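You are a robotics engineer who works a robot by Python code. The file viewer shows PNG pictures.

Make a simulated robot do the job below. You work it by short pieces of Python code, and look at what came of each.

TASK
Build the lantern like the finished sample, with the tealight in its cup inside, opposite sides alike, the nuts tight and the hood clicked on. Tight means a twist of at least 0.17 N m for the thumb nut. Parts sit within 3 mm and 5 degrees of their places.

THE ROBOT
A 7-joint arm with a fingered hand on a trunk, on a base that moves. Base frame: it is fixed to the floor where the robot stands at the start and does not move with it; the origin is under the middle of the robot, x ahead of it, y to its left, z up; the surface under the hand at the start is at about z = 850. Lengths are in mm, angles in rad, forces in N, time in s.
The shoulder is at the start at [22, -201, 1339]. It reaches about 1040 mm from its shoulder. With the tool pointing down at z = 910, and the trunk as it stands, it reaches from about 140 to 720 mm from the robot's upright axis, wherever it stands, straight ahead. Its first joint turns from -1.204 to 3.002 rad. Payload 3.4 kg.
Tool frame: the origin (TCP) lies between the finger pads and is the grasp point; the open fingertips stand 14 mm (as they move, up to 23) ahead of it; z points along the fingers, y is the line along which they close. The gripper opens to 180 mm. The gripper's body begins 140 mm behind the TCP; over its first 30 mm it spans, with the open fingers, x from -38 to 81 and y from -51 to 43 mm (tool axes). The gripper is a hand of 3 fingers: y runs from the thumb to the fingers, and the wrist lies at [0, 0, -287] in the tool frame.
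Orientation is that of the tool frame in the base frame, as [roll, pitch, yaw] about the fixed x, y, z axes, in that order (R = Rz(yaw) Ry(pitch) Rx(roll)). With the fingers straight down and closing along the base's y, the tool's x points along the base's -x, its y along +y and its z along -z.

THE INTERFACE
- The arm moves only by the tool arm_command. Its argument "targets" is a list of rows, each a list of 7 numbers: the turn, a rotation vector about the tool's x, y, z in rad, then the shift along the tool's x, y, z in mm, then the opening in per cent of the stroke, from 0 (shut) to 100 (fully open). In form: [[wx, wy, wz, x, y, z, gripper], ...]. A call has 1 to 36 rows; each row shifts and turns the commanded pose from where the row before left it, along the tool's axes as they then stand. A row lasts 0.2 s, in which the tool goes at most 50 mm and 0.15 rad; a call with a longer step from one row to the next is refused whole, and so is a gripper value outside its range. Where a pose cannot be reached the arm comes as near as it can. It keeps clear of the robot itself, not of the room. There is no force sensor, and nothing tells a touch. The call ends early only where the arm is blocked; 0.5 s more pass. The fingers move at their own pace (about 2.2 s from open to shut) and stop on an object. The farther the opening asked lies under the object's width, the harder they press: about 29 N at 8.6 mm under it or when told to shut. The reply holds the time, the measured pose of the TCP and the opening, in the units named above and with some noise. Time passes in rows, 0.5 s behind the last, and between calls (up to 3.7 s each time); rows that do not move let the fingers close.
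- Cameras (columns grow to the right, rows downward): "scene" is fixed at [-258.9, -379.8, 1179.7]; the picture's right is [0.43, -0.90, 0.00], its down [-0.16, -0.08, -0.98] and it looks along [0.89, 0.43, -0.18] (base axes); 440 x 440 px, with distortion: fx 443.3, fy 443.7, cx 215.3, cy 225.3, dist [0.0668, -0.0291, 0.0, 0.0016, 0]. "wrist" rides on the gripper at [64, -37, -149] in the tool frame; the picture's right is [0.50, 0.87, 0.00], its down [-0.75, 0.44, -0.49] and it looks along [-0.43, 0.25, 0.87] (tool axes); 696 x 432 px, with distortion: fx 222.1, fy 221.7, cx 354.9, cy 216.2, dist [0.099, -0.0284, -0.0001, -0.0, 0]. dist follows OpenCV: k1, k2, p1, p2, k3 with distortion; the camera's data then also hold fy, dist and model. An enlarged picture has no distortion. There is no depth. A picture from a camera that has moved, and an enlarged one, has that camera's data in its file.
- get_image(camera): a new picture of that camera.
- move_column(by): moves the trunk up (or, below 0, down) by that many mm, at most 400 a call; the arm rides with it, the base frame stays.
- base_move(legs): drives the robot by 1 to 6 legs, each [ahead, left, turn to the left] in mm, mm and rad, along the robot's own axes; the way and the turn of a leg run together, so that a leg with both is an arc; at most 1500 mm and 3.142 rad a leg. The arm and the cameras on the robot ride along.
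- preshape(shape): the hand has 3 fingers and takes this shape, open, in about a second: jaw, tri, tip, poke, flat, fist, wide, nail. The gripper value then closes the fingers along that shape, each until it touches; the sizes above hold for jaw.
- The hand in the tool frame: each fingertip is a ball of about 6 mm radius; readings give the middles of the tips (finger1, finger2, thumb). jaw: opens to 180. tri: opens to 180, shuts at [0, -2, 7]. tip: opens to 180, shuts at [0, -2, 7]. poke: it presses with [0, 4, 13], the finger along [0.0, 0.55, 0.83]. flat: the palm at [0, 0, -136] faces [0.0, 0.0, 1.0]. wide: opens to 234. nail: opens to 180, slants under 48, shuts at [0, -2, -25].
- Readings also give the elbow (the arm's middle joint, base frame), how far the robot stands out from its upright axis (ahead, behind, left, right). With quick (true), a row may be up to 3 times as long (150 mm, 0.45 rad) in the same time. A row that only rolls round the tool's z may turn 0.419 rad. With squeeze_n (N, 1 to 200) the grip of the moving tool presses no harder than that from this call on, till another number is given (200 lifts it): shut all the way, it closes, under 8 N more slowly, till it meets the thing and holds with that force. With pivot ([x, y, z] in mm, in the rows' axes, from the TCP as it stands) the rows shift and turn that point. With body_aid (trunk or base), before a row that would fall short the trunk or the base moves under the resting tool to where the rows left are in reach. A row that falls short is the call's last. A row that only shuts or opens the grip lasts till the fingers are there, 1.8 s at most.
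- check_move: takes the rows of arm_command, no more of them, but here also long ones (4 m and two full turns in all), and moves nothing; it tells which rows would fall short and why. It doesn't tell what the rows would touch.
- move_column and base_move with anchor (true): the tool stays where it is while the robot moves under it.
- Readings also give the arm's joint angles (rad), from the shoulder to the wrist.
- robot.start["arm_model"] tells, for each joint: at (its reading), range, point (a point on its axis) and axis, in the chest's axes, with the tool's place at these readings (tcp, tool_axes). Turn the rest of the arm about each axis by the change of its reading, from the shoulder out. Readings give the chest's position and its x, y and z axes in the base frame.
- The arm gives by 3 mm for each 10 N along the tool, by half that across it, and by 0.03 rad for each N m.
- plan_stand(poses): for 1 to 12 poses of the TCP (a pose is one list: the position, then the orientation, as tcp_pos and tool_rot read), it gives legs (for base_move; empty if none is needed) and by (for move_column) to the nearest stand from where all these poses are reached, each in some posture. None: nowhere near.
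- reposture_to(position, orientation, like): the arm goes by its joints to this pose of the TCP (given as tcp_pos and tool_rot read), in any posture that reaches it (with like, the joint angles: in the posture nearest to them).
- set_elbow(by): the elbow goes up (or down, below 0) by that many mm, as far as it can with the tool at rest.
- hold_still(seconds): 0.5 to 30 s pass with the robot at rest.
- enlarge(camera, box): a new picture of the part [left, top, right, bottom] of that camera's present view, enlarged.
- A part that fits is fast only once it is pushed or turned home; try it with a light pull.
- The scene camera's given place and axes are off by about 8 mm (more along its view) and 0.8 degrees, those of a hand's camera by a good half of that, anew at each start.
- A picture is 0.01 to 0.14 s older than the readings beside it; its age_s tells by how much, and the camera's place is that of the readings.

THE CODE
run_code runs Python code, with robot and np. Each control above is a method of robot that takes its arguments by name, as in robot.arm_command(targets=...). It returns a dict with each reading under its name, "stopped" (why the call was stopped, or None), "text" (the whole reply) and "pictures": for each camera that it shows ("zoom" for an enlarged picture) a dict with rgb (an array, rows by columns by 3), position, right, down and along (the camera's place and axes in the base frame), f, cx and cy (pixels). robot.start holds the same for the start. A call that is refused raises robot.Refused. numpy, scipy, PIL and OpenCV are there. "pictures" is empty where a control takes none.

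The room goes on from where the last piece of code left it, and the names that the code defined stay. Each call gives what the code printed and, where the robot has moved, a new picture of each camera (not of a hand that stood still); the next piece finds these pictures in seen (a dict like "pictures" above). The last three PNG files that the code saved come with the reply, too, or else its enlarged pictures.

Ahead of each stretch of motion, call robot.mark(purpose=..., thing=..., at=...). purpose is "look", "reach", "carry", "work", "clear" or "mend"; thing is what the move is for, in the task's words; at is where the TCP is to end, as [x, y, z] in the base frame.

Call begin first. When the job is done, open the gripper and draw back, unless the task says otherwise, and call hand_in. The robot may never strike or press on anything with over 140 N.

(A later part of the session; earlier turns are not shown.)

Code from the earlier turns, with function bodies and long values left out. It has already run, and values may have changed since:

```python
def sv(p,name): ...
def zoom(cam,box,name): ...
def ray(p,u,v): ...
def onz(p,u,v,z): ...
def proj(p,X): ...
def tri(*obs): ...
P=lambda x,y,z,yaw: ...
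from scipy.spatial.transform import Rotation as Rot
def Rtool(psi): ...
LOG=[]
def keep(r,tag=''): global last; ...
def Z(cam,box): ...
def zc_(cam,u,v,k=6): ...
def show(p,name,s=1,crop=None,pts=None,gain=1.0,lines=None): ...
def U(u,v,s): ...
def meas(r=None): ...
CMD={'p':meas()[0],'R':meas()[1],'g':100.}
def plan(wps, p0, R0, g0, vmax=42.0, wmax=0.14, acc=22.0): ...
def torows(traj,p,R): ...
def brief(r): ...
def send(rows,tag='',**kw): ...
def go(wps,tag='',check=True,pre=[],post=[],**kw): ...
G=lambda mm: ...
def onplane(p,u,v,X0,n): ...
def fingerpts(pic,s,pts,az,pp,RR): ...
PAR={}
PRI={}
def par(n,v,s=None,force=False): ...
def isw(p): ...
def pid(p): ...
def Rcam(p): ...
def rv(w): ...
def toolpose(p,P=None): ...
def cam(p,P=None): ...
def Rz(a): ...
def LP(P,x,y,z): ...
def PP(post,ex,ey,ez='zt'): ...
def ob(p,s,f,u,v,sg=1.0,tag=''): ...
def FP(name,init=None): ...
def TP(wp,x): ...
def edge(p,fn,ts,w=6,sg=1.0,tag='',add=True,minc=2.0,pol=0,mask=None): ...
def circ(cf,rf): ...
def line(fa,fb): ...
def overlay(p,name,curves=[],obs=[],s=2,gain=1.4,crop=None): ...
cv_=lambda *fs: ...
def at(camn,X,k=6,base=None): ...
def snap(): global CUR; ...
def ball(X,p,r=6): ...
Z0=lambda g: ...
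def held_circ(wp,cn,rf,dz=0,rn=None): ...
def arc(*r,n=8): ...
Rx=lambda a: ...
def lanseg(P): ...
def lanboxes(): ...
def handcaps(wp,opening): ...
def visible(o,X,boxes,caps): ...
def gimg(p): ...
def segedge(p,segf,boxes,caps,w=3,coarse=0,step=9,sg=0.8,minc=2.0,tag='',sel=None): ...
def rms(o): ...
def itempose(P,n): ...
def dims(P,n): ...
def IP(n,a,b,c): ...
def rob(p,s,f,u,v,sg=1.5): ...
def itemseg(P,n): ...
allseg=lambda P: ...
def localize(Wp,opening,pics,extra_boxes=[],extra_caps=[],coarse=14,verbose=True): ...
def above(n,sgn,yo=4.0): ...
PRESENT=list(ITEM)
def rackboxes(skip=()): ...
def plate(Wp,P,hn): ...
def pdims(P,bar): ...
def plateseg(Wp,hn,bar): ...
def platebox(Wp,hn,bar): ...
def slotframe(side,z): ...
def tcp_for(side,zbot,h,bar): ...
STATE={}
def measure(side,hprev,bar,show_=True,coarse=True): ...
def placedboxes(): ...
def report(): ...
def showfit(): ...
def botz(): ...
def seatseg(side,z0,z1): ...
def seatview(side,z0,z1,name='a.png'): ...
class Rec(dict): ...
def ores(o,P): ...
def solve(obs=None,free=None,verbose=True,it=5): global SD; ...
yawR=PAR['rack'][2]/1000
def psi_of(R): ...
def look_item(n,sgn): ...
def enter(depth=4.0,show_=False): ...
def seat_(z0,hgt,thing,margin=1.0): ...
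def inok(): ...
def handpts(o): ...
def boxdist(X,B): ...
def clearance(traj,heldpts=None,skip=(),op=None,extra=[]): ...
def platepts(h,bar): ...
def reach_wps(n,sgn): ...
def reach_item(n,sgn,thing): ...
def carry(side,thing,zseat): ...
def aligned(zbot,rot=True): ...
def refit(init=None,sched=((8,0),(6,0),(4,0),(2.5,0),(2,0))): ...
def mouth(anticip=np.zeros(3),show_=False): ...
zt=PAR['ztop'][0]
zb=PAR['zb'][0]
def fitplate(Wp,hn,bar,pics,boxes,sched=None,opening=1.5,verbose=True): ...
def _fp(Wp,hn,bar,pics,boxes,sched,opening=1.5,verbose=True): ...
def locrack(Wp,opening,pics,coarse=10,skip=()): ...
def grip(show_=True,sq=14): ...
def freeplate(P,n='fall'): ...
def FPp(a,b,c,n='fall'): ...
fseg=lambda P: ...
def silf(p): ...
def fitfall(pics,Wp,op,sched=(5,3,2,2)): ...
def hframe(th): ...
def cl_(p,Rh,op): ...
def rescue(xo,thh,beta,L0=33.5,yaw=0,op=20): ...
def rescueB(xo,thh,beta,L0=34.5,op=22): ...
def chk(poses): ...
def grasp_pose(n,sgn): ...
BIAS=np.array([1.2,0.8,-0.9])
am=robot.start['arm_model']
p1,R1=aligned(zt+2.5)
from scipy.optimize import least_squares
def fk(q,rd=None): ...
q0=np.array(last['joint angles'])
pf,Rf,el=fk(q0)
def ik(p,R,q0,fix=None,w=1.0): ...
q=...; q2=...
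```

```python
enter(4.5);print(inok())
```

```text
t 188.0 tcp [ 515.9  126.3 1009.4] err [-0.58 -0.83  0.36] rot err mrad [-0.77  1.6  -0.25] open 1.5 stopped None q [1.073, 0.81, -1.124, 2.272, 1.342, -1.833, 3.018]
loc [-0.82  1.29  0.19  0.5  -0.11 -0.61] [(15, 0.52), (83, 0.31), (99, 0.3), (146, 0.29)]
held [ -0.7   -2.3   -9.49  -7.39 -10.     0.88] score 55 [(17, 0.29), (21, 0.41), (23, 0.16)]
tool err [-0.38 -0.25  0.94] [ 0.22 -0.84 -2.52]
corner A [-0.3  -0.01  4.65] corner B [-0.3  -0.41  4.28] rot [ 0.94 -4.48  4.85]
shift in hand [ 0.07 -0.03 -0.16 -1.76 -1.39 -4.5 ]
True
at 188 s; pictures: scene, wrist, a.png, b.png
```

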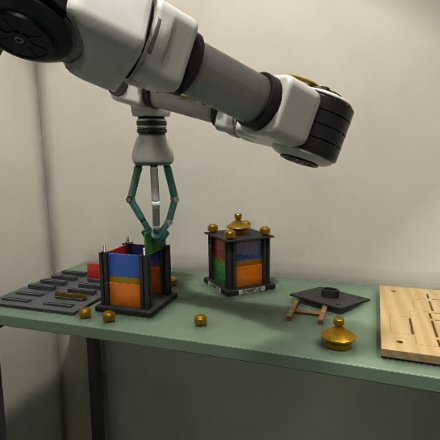

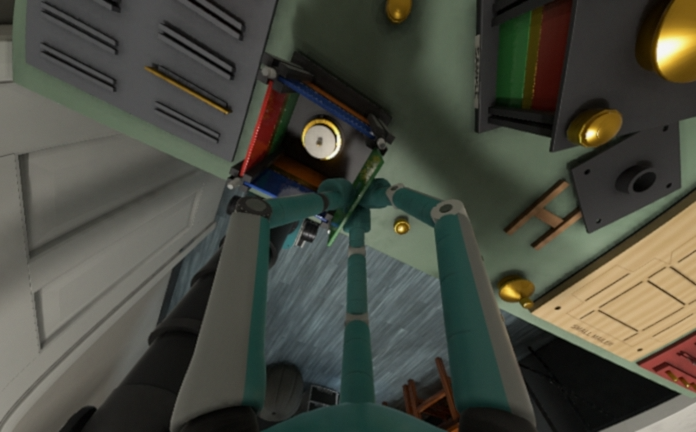

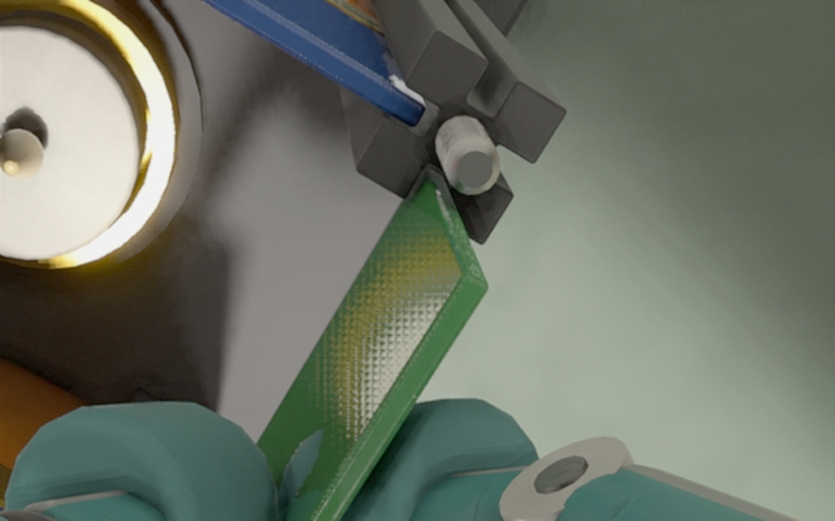

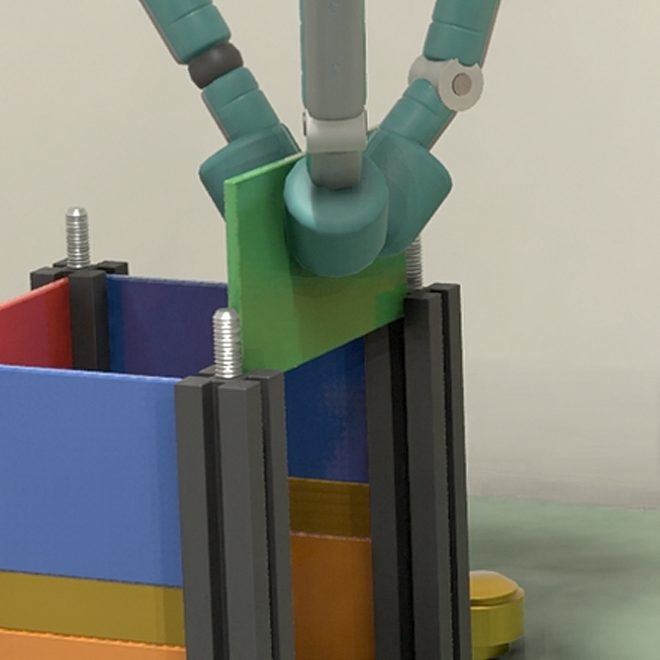

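```python
p=CMD['p'];dz=zb+0.8-botz()
print(clearance([(p+[0,0,dz*u],CMD['R'],G(g)) for u,g in((.25,2),(.5,2),(.75,2),(1,2),(1,22))]))
assert inok()
seat_(zb,48,'green pane, right side',0.8)
```

```text
[16, 5, 4, 4, 6]
t 189.9 tcp [518.1 127.4 905. ] err [1.3  0.45 1.85] rot err mrad [-0.77  1.6  -0.25] open 1.6 stopped None q [0.906, 0.803, -1.234, 2.183, 1.1, -1.681, 2.939]
t 191.1 tcp [518.1 127.2 904.9] err [1.3  0.25 1.75] rot err mrad [-0.77  1.6  -0.25] open 21.3 stopped None q [0.906, 0.803, -1.234, 2.185, 1.098, -1.681, 2.939]
at 191 s; pictures: scene, wrist, a.png, b.png
```

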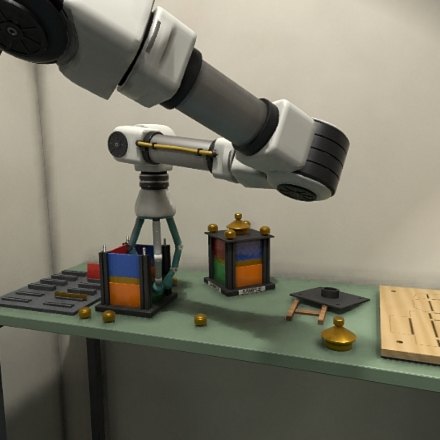

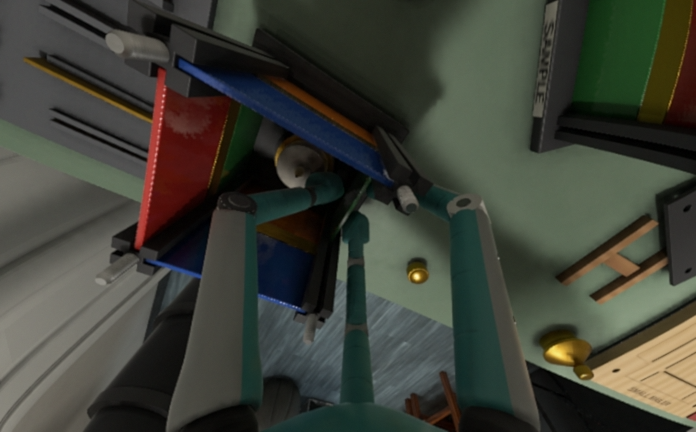

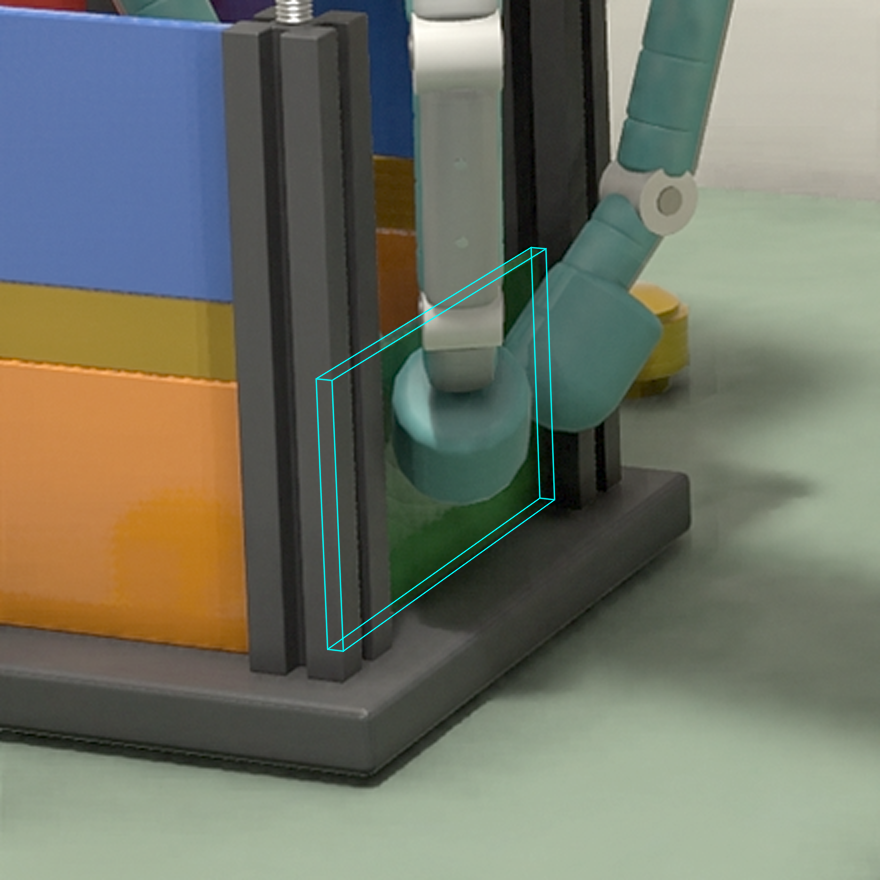

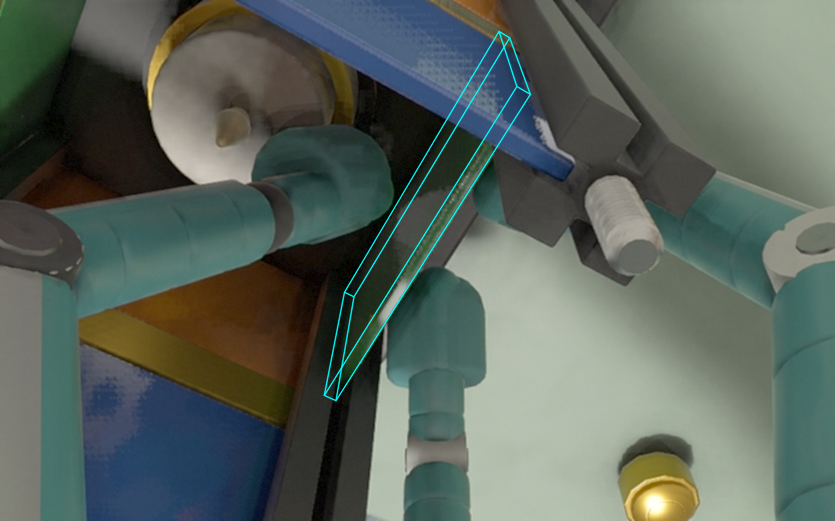

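```python
reach_item('barR1',-1,'brass bar, right side')
```

```text
clear [3, 4, 8, 12, 26, 33, 36, 36, 31, 30, 32, 33, 38, 48, 58, 64, 54, 44, 41, 41, 41]
t 195.9 tcp [468.3 321.2 879.8] err [-0.4  -0.01 -1.29] rot err mrad [2.92 0.92 1.72] open 22.0 stopped None q [1.18, 0.354, -1.627, 1.957, 1.15, -1.538, 1.707]
loc [-0.48 -1.88  0.01 -0.37 -0.1  -0.58] [(34, 0.64), (6, 0.45), (7, 0.29), (11, 0.63), (10, 0.27), (44, 0.47), (21, 0.63), (35, 0.46)]
tool err [ 0.54  0.03 -0.09] [4.21 1.12 3.38] to go (tool) [-0.64 -2.63  3.01]
at 196 s; pictures: scene, wrist, a.png, b.png
```

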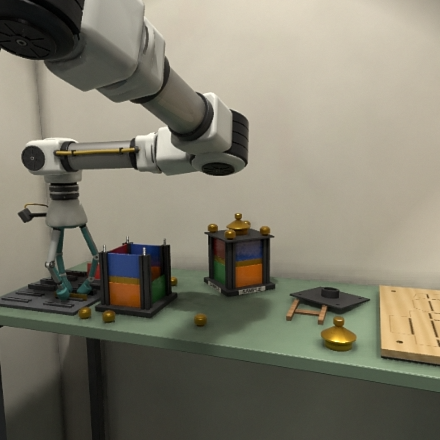

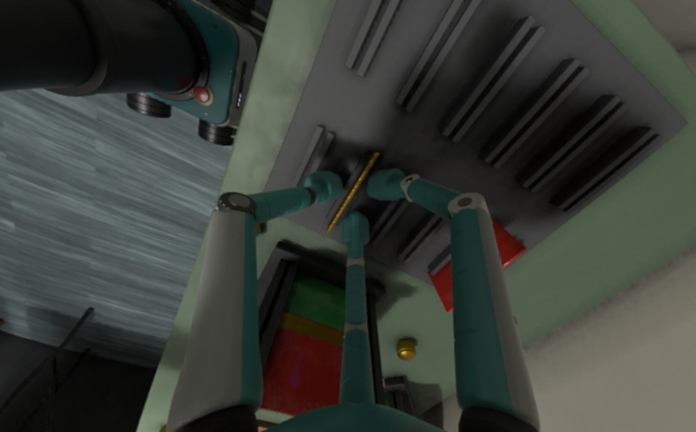

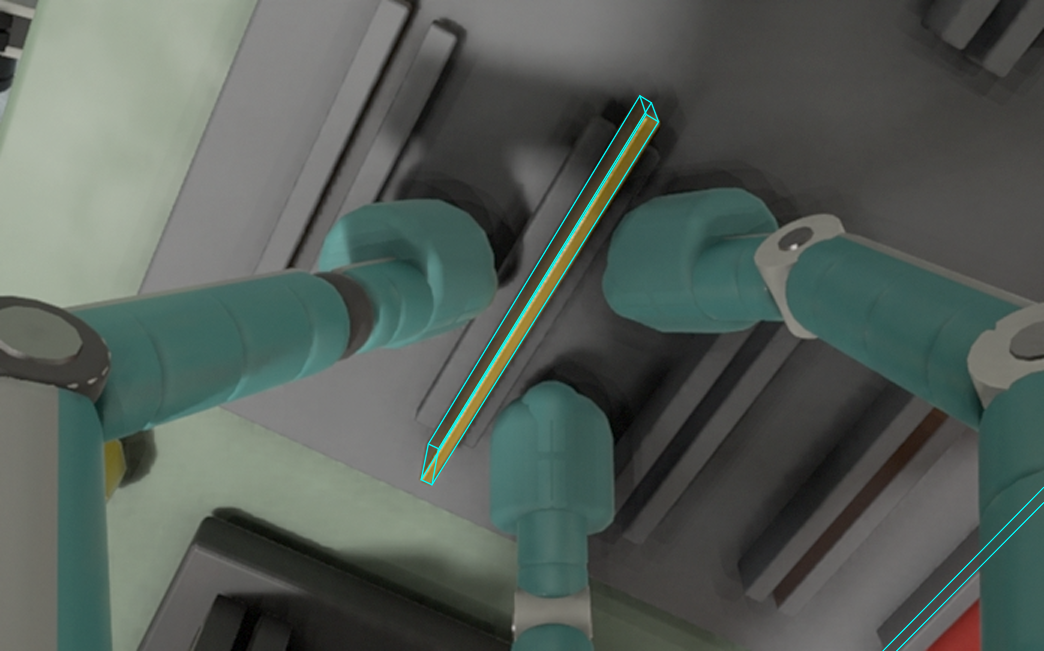

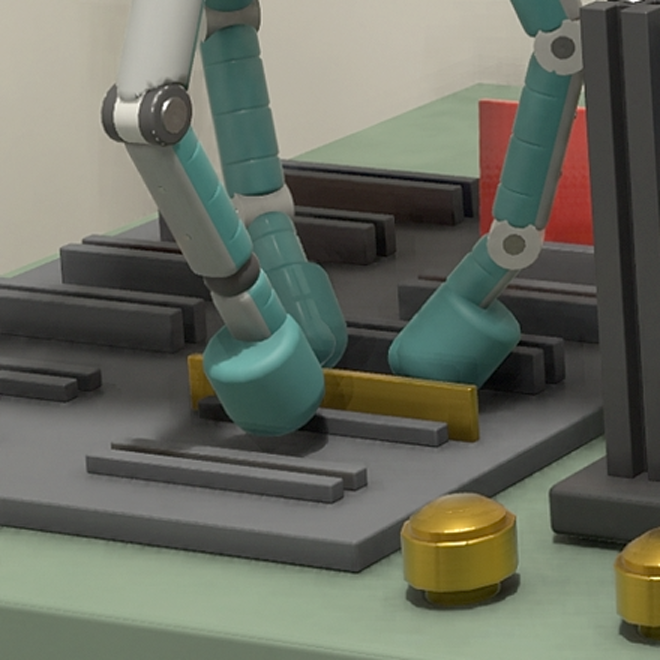

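```python
grip(True,sq=11); print(STATE['h'])
```

```text
t 197.4 tcp [468.3 321.8 879. ] err [2.14 1.51 0.92] rot err mrad [0.71 2.69 3.72] open 3.9 stopped None q [1.176, 0.354, -1.63, 1.962, 1.147, -1.536, 1.712]
[[3.5, 2.9, 6.9], [-3.9, 2.6, 5.5], [0.4, -7.4, 7.3]]
loc [-0.23 -0.99 -1.04  0.27  0.5  -0.71] [(12, 1.18), (10, 0.17), (36, 0.26), (17, 0.3), (27, 0.29)]
expected [-0.02 -2.21  4.92]
held [  0.37  -3.34   5.1  -98.92  -1.25   5.35] score 24 [(10, 0.63), (9, 0.85), (12, 0.34)]
[  0.37  -3.34   5.1  -98.92  -1.25   5.35]
at 197 s; pictures: scene, wrist, a.png, b.png
```

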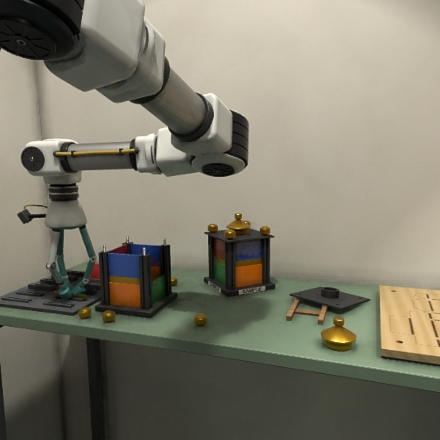

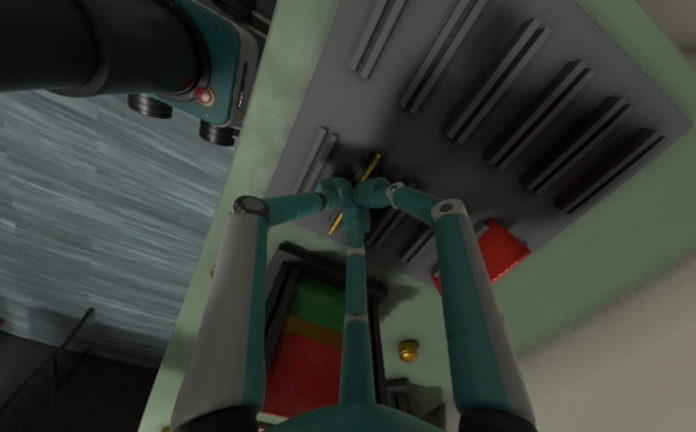

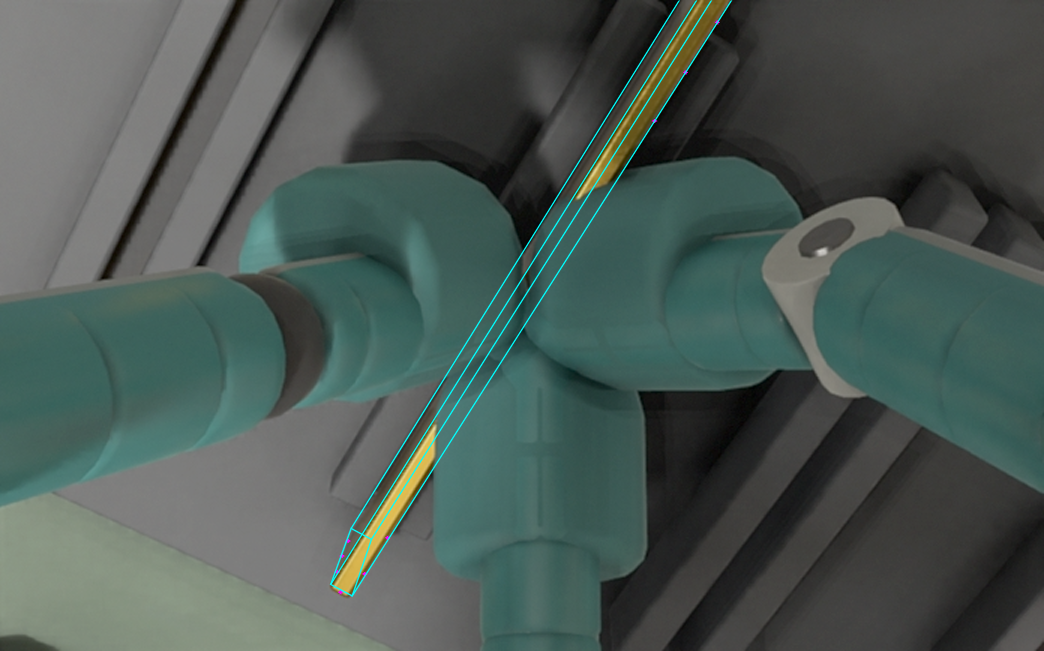

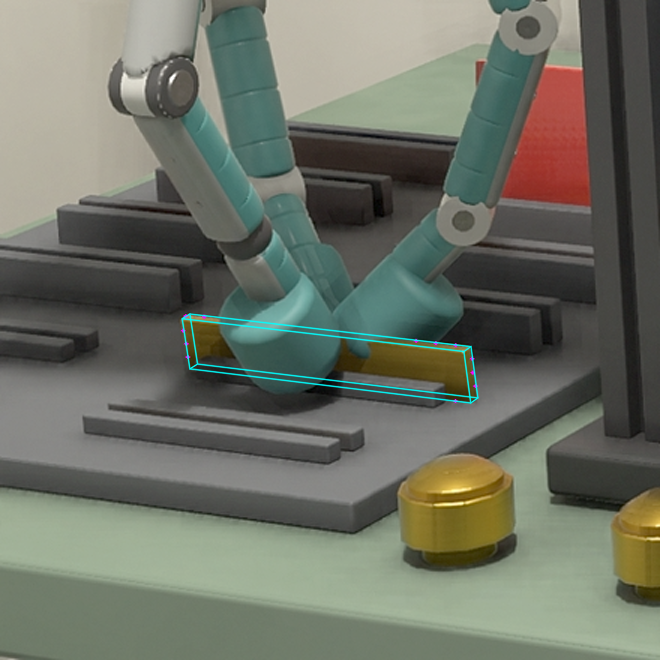

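```python
print(type(LOG),type(LOG[0]), LOG[0][:1] if isinstance(LOG[0],(list,tuple)) else LOG[0].keys())
for e in LOG:
    tag=e[0] if isinstance(e,(list,tuple)) else e.get('tag')
    r=e[1] if isinstance(e,(list,tuple)) else e
    if 'bar' in str(tag): print(tag,r.get('time_s'),r.get('opening'),r.get('fingertips'),r.get('tcp_pos'))
```

```text
<class 'list'> <class 'tuple'> ('base',)
reach barL1 45.1 23.1 [[16.9, 9.5, 7.2], [-16.1, 8.7, 7.9], [-0.3, -18.1, 7.0]] [448.4, 428.7, 882.6]
grip barL1 47.0 1.7 [[3.9, 4.0, 7.8], [-4.7, 4.2, 7.0], [-0.3, -7.2, 7.0]] [451.7, 430.8, 878.2]
carry barL1 51.3 1.7 [[3.9, 4.0, 7.8], [-4.7, 4.2, 7.0], [-0.3, -7.2, 7.0]] [504.5, 222.7, 1015.5]
reach barL2 90.7 24.8 [[16.8, 9.0, 6.2], [-16.0, 9.8, 7.5], [-0.4, -19.2, 7.0]] [410.2, 424.9, 881.4]
grip barL2 92.6 3.8 [[4.4, 2.7, 6.7], [-4.2, 3.3, 7.5], [-0.1, -7.9, 5.6]] [412.7, 425.7, 875.9]
carry barL2 96.1 3.4 [[3.9, 2.4, 7.6], [-4.2, 3.3, 7.5], [-0.1, -7.9, 5.6]] [462.4, 169.3, 1013.7]
reach barR2 136.0 22.2 [[14.5, 8.1, 7.4], [-14.4, 8.6, 7.1], [-0.1, -18.2, 7.4]] [428.2, 316.3, 882.8]
grip barR2 138.1 2.1 [[4.0, 3.8, 7.1], [-3.9, 4.6, 6.6], [-0.3, -7.4, 6.6]] [426.8, 316.7, 875.8]
carry barR2 141.2 1.7 [[3.8, 2.9, 6.2], [-4.1, 3.2, 5.8], [-0.3, -7.4, 6.6]] [557.3, 180.6, 1012.1]
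reach barR1 195.9 22.0 [[16.2, 8.8, 6.2], [-14.9, 9.1, 8.4], [-0.4, -18.1, 7.6]] [468.3, 321.2, 879.8]
grip barR1 197.4 3.9 [[3.5, 2.9, 6.9], [-3.9, 2.6, 5.5], [0.4, -7.4, 7.3]] [468.3, 321.8, 879.0]
at 197 s; pictures: none, as the robot has not moved
```

```python
STATE['h'][1]=-2.5;STATE['h'][3]=-20
carry('right','brass bar, right side',zb+48)
```

```text
clear [45, 45, 45, 49, 47, 39, 30, 25, 25, 27, 30, 35, 34, 36, 30, 28, 22, 11, 3]
t 201.8 tcp [ 516.6  128.2 1013.7] err [0.48 1.07 1.82] rot err mrad [1.48 1.16 0.25] open 0.7 stopped None q [1.038, 0.785, -1.072, 2.264, 1.339, -1.881, 3.007]
loc [-0.24  0.19 -0.73 -0.32  0.93 -1.69] [(14, 0.54), (87, 0.31), (102, 0.34), (145, 0.3)]
held [  2.37  -1.98   5.1    4.16 -11.29  -7.93] score 8 [(6, 0.22), (4, 0.6)]
tool err [0.59 0.22 1.77] [1.68 0.   1.18]
corner A [  3.53  -0.79 -18.13] corner B [  3.54  -0.04 -19.04] rot [  5.82 -11.11  -9.12]
at 202 s; pictures: scene, wrist, a.png, b.png, c.png
```

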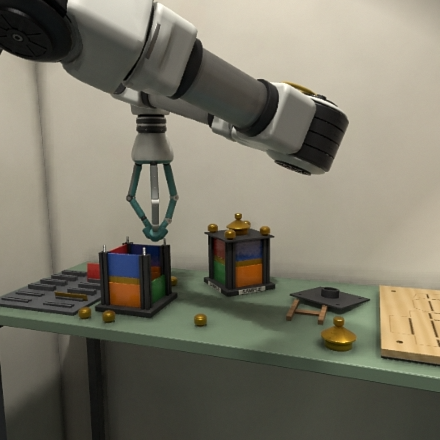

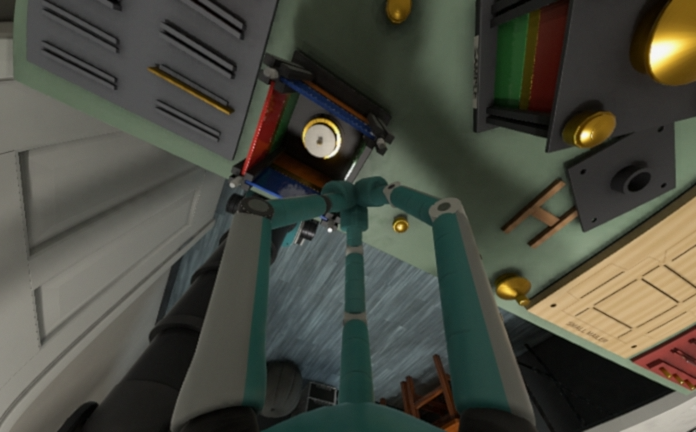

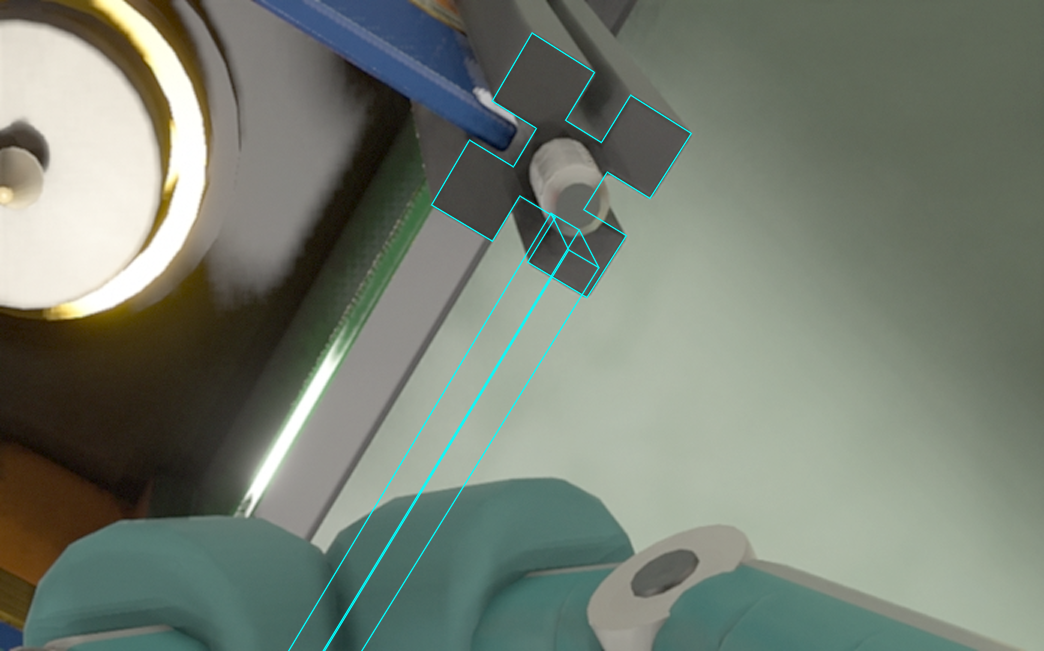

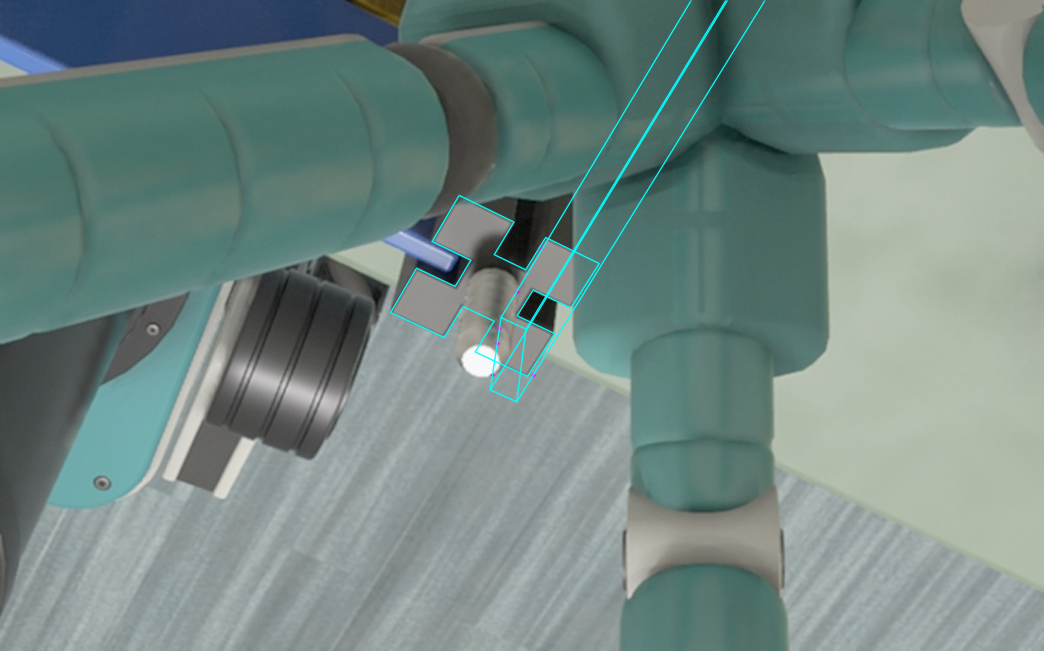

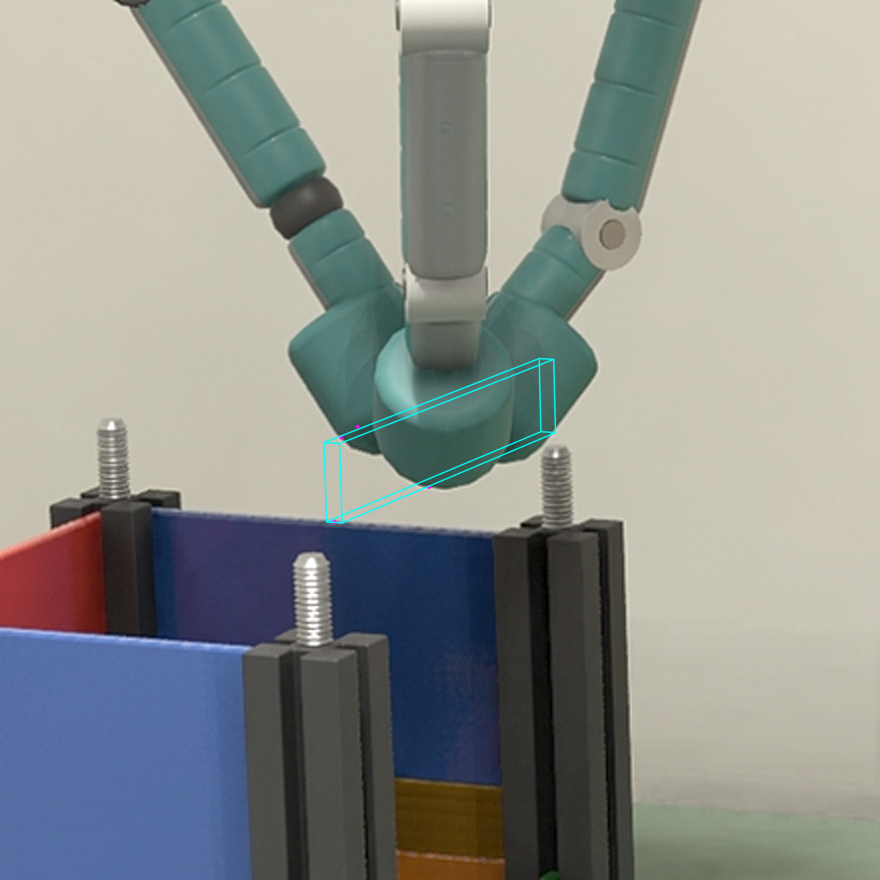

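```python
PRESENT.append('barR1');print(PRESENT)
Wp=STATE['W'];print(pid(Wp), PAR['o_barR1'],PAR['o_redR'],PAR['zr'],dims(PAR,'barR1'))
o,R=itempose(PAR,'barR1');print(o)
wb=at('wrist',o+[0,0,7],5);sb=at('scene',o+[0,0,7],6)
overlay(wb,'a.png',list(itemseg(PAR,'barR1')),s=1.5,gain=1.3);overlay(sb,'b.png',list(itemseg(PAR,'barR1')),s=2,gain=1.3)
print([b for b in rackboxes(()) if abs(b[0][0]-o[0])<12 and abs(b[0][1]-o[1])<20])
```

```text
['redR', 'barR1']
pose_575.9_171.0_1164.3 [ 0.06  0.    1.04 -5.02] [ 0.2 -0.8  0.  25. ] [859.99] (np.float64(2.3947551150535595), np.float64(82.33394911643322), np.float64(13.48485583437027))
[464.57 320.09 859.99]
[(array([464.54, 320.09, 866.74]), array([[ 0.99, -0.11, -0.  ],
       [ 0.11,  0.99, -0.  ],
       [ 0.01,  0.  ,  1.  ]]), array([ 1.05, 41.02,  6.59])), (array([459.59, 319.54, 862.62]), array([[ 0.99, -0.11, -0.  ],
       [ 0.11,  0.99, -0.  ],
       [ 0.01,  0.  ,  1.  ]]), array([ 3.  , 35.  ,  2.65])), (array([469.53, 320.63, 862.67]), array([[ 0.99, -0.11, -0.  ],
       [ 0.11,  0.99, -0.  ],
       [ 0.01,  0.  ,  1.  ]]), array([ 3.  , 35.  ,  2.65]))]
at 202 s; pictures: a.png, b.png
```

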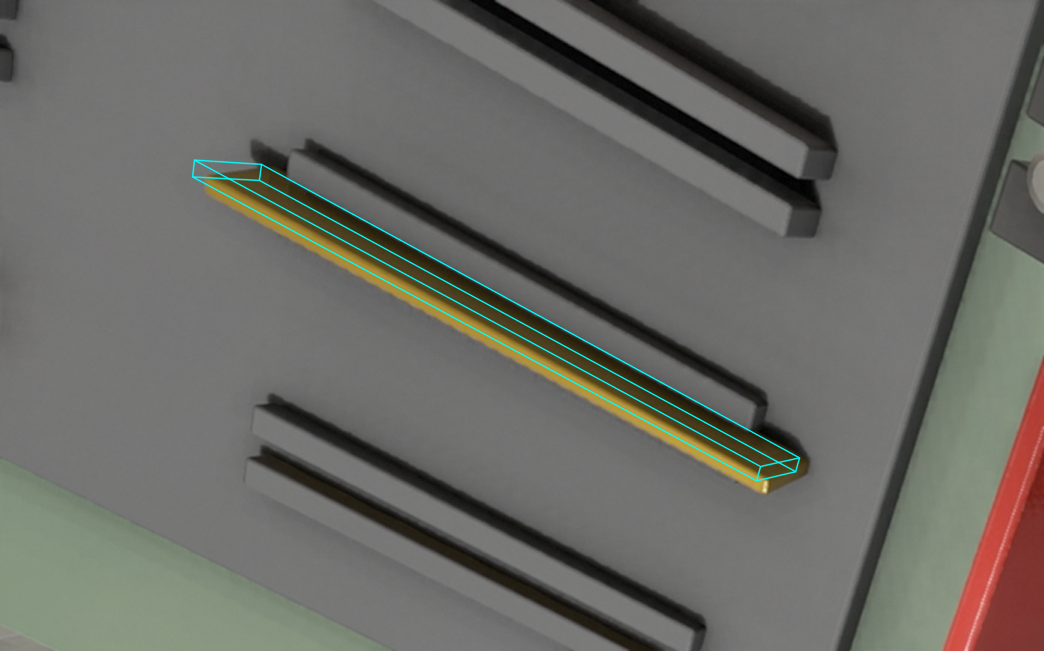

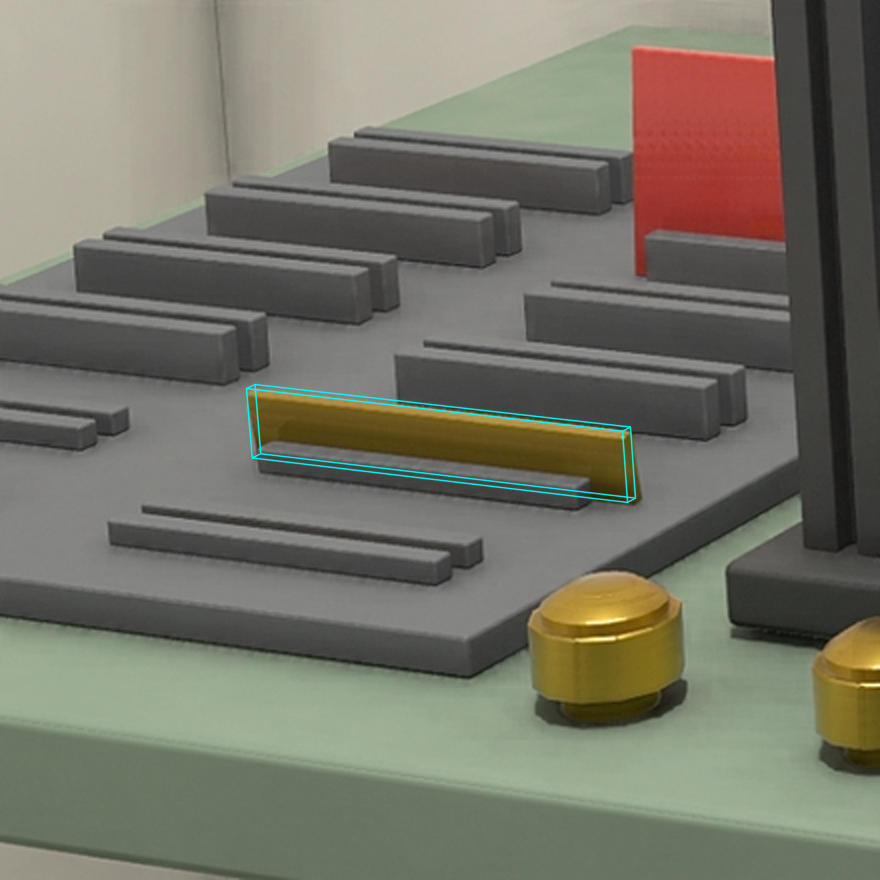

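```python
print(PRI['o_barR1'])
par('o_barR1',[0,-1.3,0,-150],[1,3,10,150],force=True)
sf=lambda P:itemseg(P,'barR1')
BX=[b for b in rackboxes(('barR1',))]+lanboxes()+placedboxes()
for w,c in((5,6),(3,0),(3,0)):
    E=[e for e in [segedge(p,sf,BX,[],w,c,sg=1.0,step=10) for p in(wb,sb)] if e];solve(E,['o_barR1'],False);print(PAR['o_barR1'],[rms(e) for e in E])
overlay(wb,'a.png',list(itemseg(PAR,'barR1')),E,s=1.5,gain=1.3);overlay(sb,'b.png',list(itemseg(PAR,'barR1')),E,s=2,gain=1.3)
```

```text
(array([0., 0., 0., 0.]), array([ 0.5,  0.7,  5. , 10. ]))
[   0.68   -1.58    0.1  -159.11] [(56, 0.56), (39, 1.28)]
[   0.56   -1.62   -0.87 -150.33] [(42, 0.41), (35, 1.25)]
[   0.59   -1.6    -0.96 -153.9 ] [(44, 0.45), (35, 1.19)]
at 202 s; pictures: a.png, b.png
```

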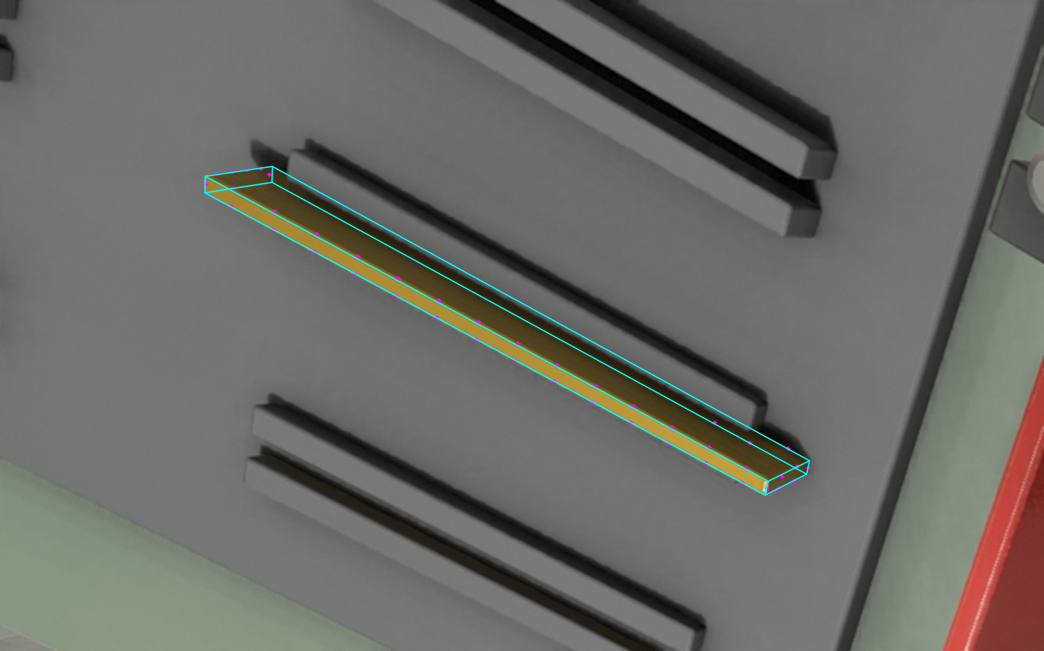

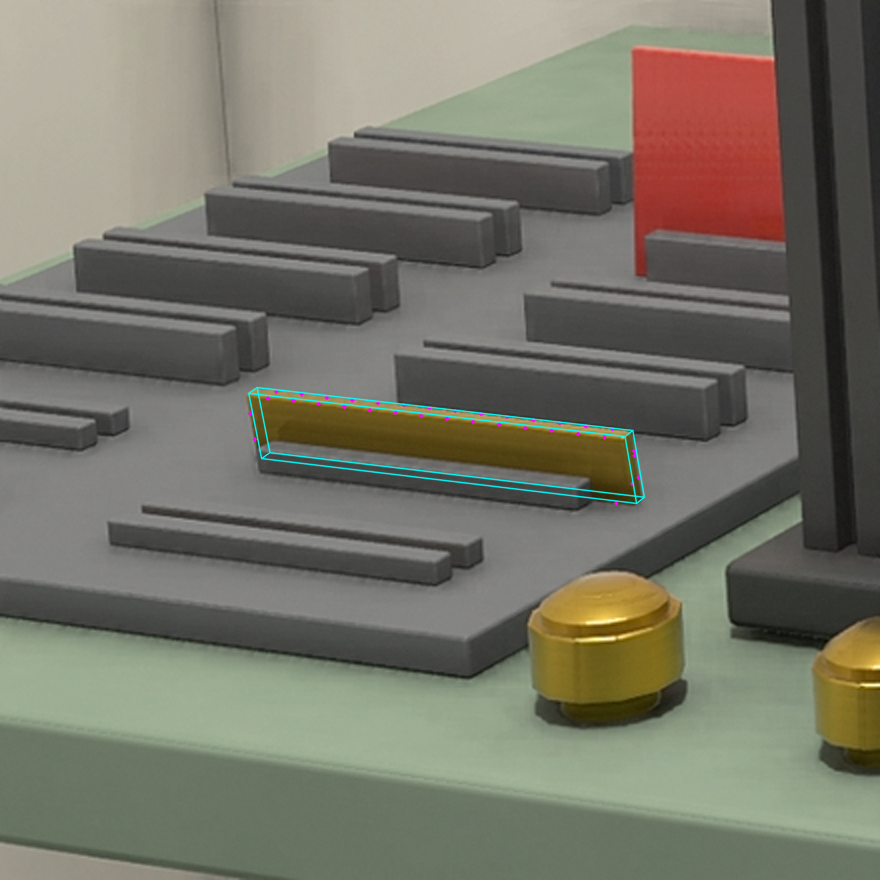

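```python
def grasp_pose(n,sgn):
    o,R=itempose(PAR,n);Rt=Rtool(yawR+sgn*np.pi/2)
    if n.startswith('bar'): return o+[0,0,17.0]-Rt[:,1]*0.3+Rt[:,1]*2.4,Rt
    z=47.5-16+7.0
    return o+R@[0,0,z-7]+[0,0,7]+Rt[:,1]*2.2,Rt
n='barR1';pg,Rg=grasp_pose(n,-1);print(pg,BIAS)
e=pg+[-0.5,0,0]+[0,0,4.5]
p=CMD['p'].copy();dr=Rot.from_matrix(CMD['R'].T@Rg).as_rotvec();print(dr)
wps=[dict(p=np.r_[0.85*p[:2]+0.15*e[:2],1030],R=CMD['R']@rv(0.15*dr),r=20),dict(p=np.r_[e[:2],1022],R=Rg,g=G(24),r=55),dict(p=e+[0,0,22],r=5),dict(p=e,v=12)]
cl=clearance(plan(wps,CMD['p'],CMD['R'],CMD['g']),skip=(n,));print(cl);assert min(cl)>=5
robot.mark(purpose='mend',thing='brass bar, right side',at=pg.round(1).tolist())
go(wps,'reach '+n);look_item(n,-1)
```

```text
[467.37 318.78 876.99] [ 1.2  0.8 -0.9]
[-0.    0.   -1.57]
[31, 34, 38, 46, 38, 32, 30, 31, 33, 39, 48, 56, 61, 51, 42, 39, 39, 39]
t 205.8 tcp [465.8 320.6 883.9] err [-1.07  1.82  2.41] rot err mrad [0.6  3.68 1.72] open 23.0 stopped None q [1.189, 0.361, -1.628, 1.976, 1.162, -1.539, 1.721]
loc [-0.54  0.19  0.74 -0.3   0.61  0.54] [(43, 1.39), (7, 1.48), (7, 1.4), (8, 0.96), (19, 0.16), (76, 0.25), (50, 0.25), (70, 0.26)]
tool err [-1.59  0.89  2.11] [4.75 4.25 2.07] to go (tool) [-1.15  2.    6.6 ]
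at 206 s; pictures: scene, wrist, a.png, b.png
```

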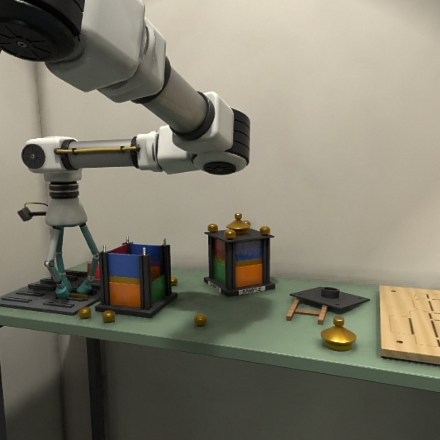

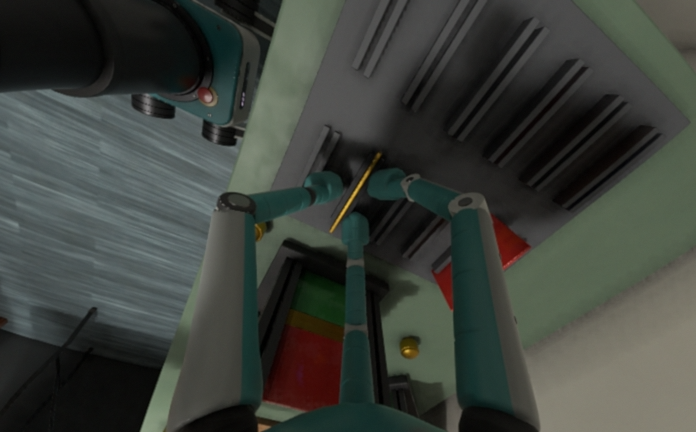

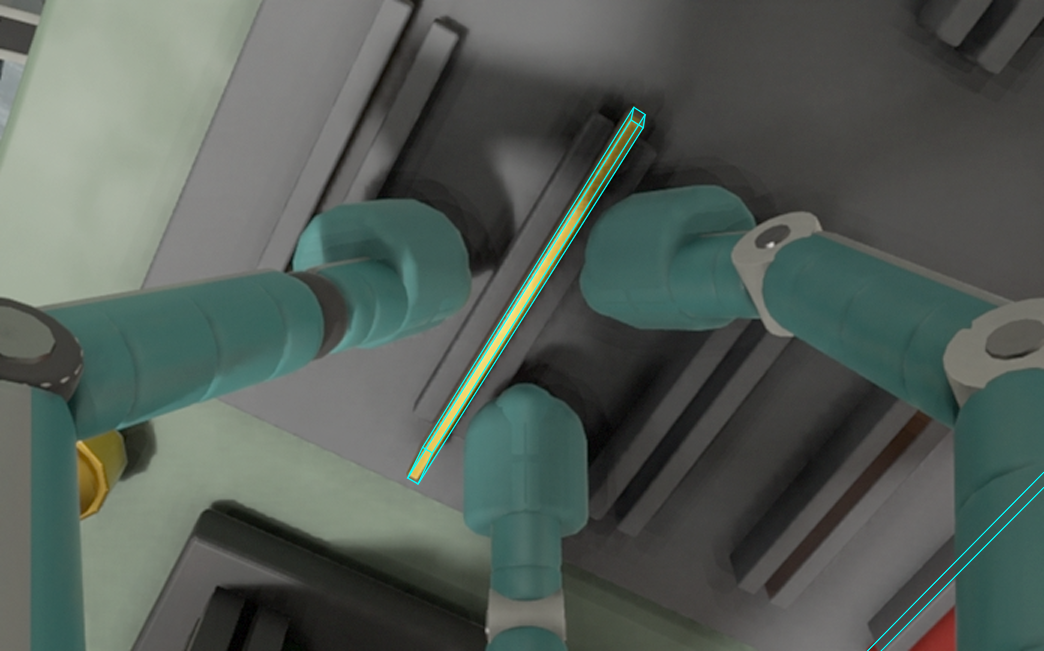

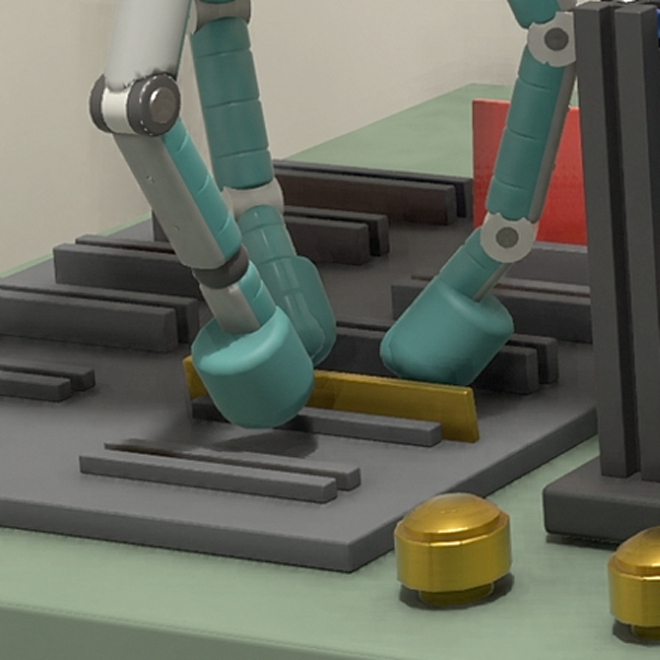

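```python
grip(True,sq=11); print(STATE['h']); print(toolpose(CUR)[0]-CMD['p'] if isinstance(CUR,dict) and 'rgb' in CUR else type(CUR))
```

```text
t 207.7 tcp [466.4 319.4 877. ] err [-2.56  1.51  2.12] rot err mrad [ 2.59  3.9  -0.28] open 1.5 stopped None q [1.18, 0.361, -1.634, 1.965, 1.152, -1.529, 1.712]
[[3.5, 4.3, 6.3], [-4.2, 4.2, 7.1], [0.4, -6.2, 7.9]]
loc [ 0.44 -0.95 -0.49 -0.29  0.45 -0.5 ] [(10, 1.2), (13, 0.25), (50, 0.42), (25, 0.33), (36, 0.31)]
expected [ 0.17 -0.95  2.52]
held [  0.01  -2.42   2.77 -39.12  -6.71   3.51] score 25 [(9, 0.16), (10, 0.37), (10, 0.1)]
[  0.01  -2.42   2.77 -39.12  -6.71   3.51]
<class 'dict'>
at 208 s; pictures: scene, wrist, a.png, b.png
```

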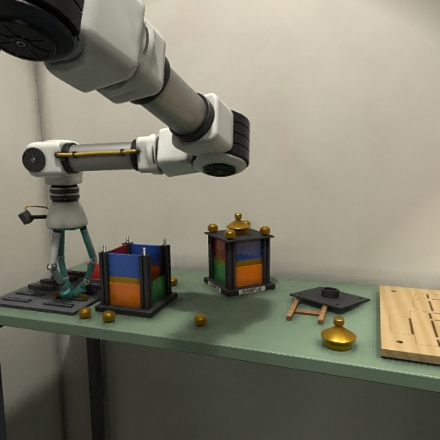

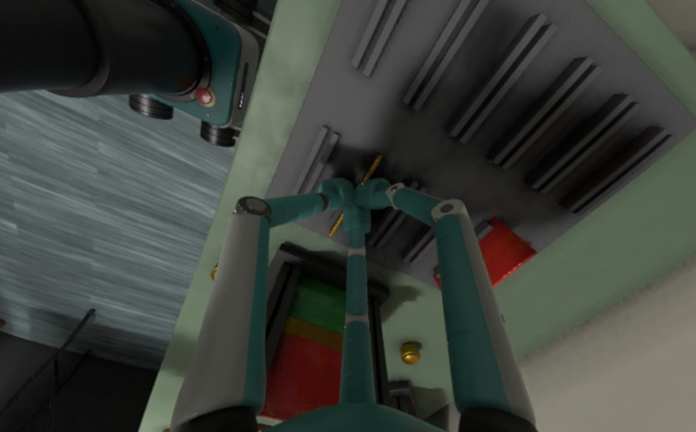

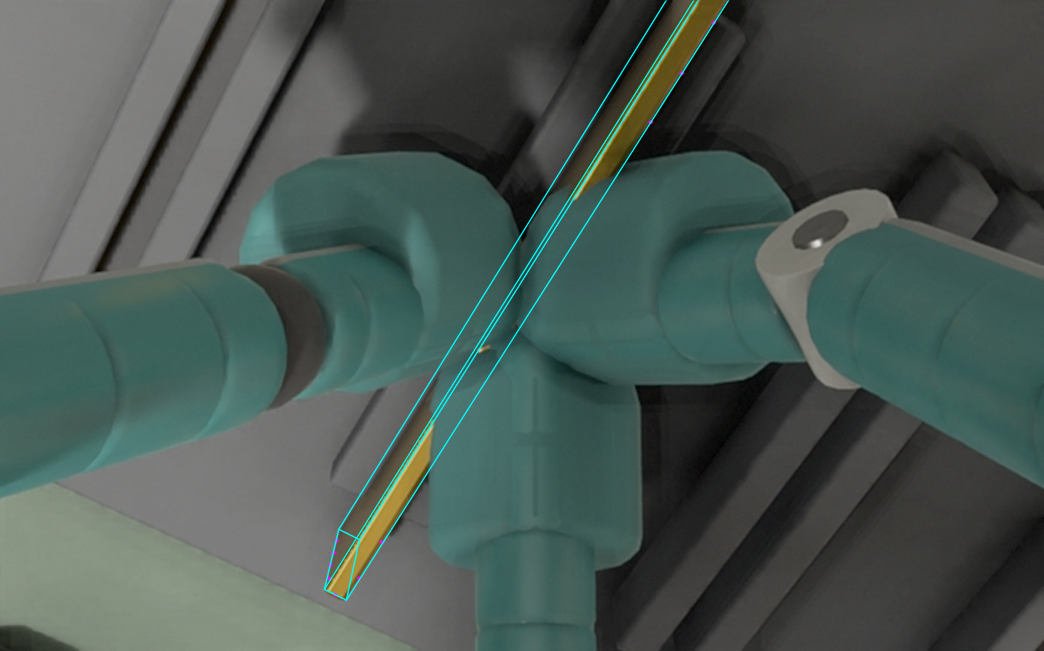

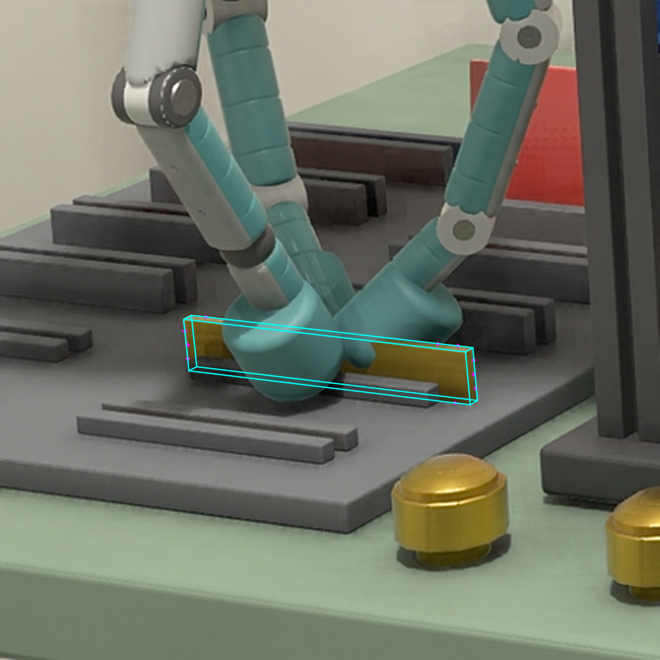

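```python
h=STATE['h'].copy();h[3:]=0
robot.mark(purpose='carry',thing='brass bar, right side',at=tcp_for('right',zb+48,h,True)[0].round(1).tolist())
r=go([dict(p=CMD['p']+[0,0,18],v=8)],'lift barR1');print(r['fingertips'])
Wp=snap();pt,Rt=toolpose(Wp);s=at('scene',pt+[0,0,-12],6);show(s,'a.png',1.5,gain=1.3)
```

```text
t 209.0 tcp [467.4 317.3 895.3] err [-1.56 -0.59  2.42] rot err mrad [ 0.61  3.68 -0.28] open 2.1 stopped None q [1.199, 0.368, -1.611, 1.99, 1.178, -1.553, 1.719]
[[3.5, 4.3, 6.3], [-3.9, 3.1, 5.9], [0.4, -6.2, 7.9]]
at 209 s; pictures: scene, wrist, a.png
```

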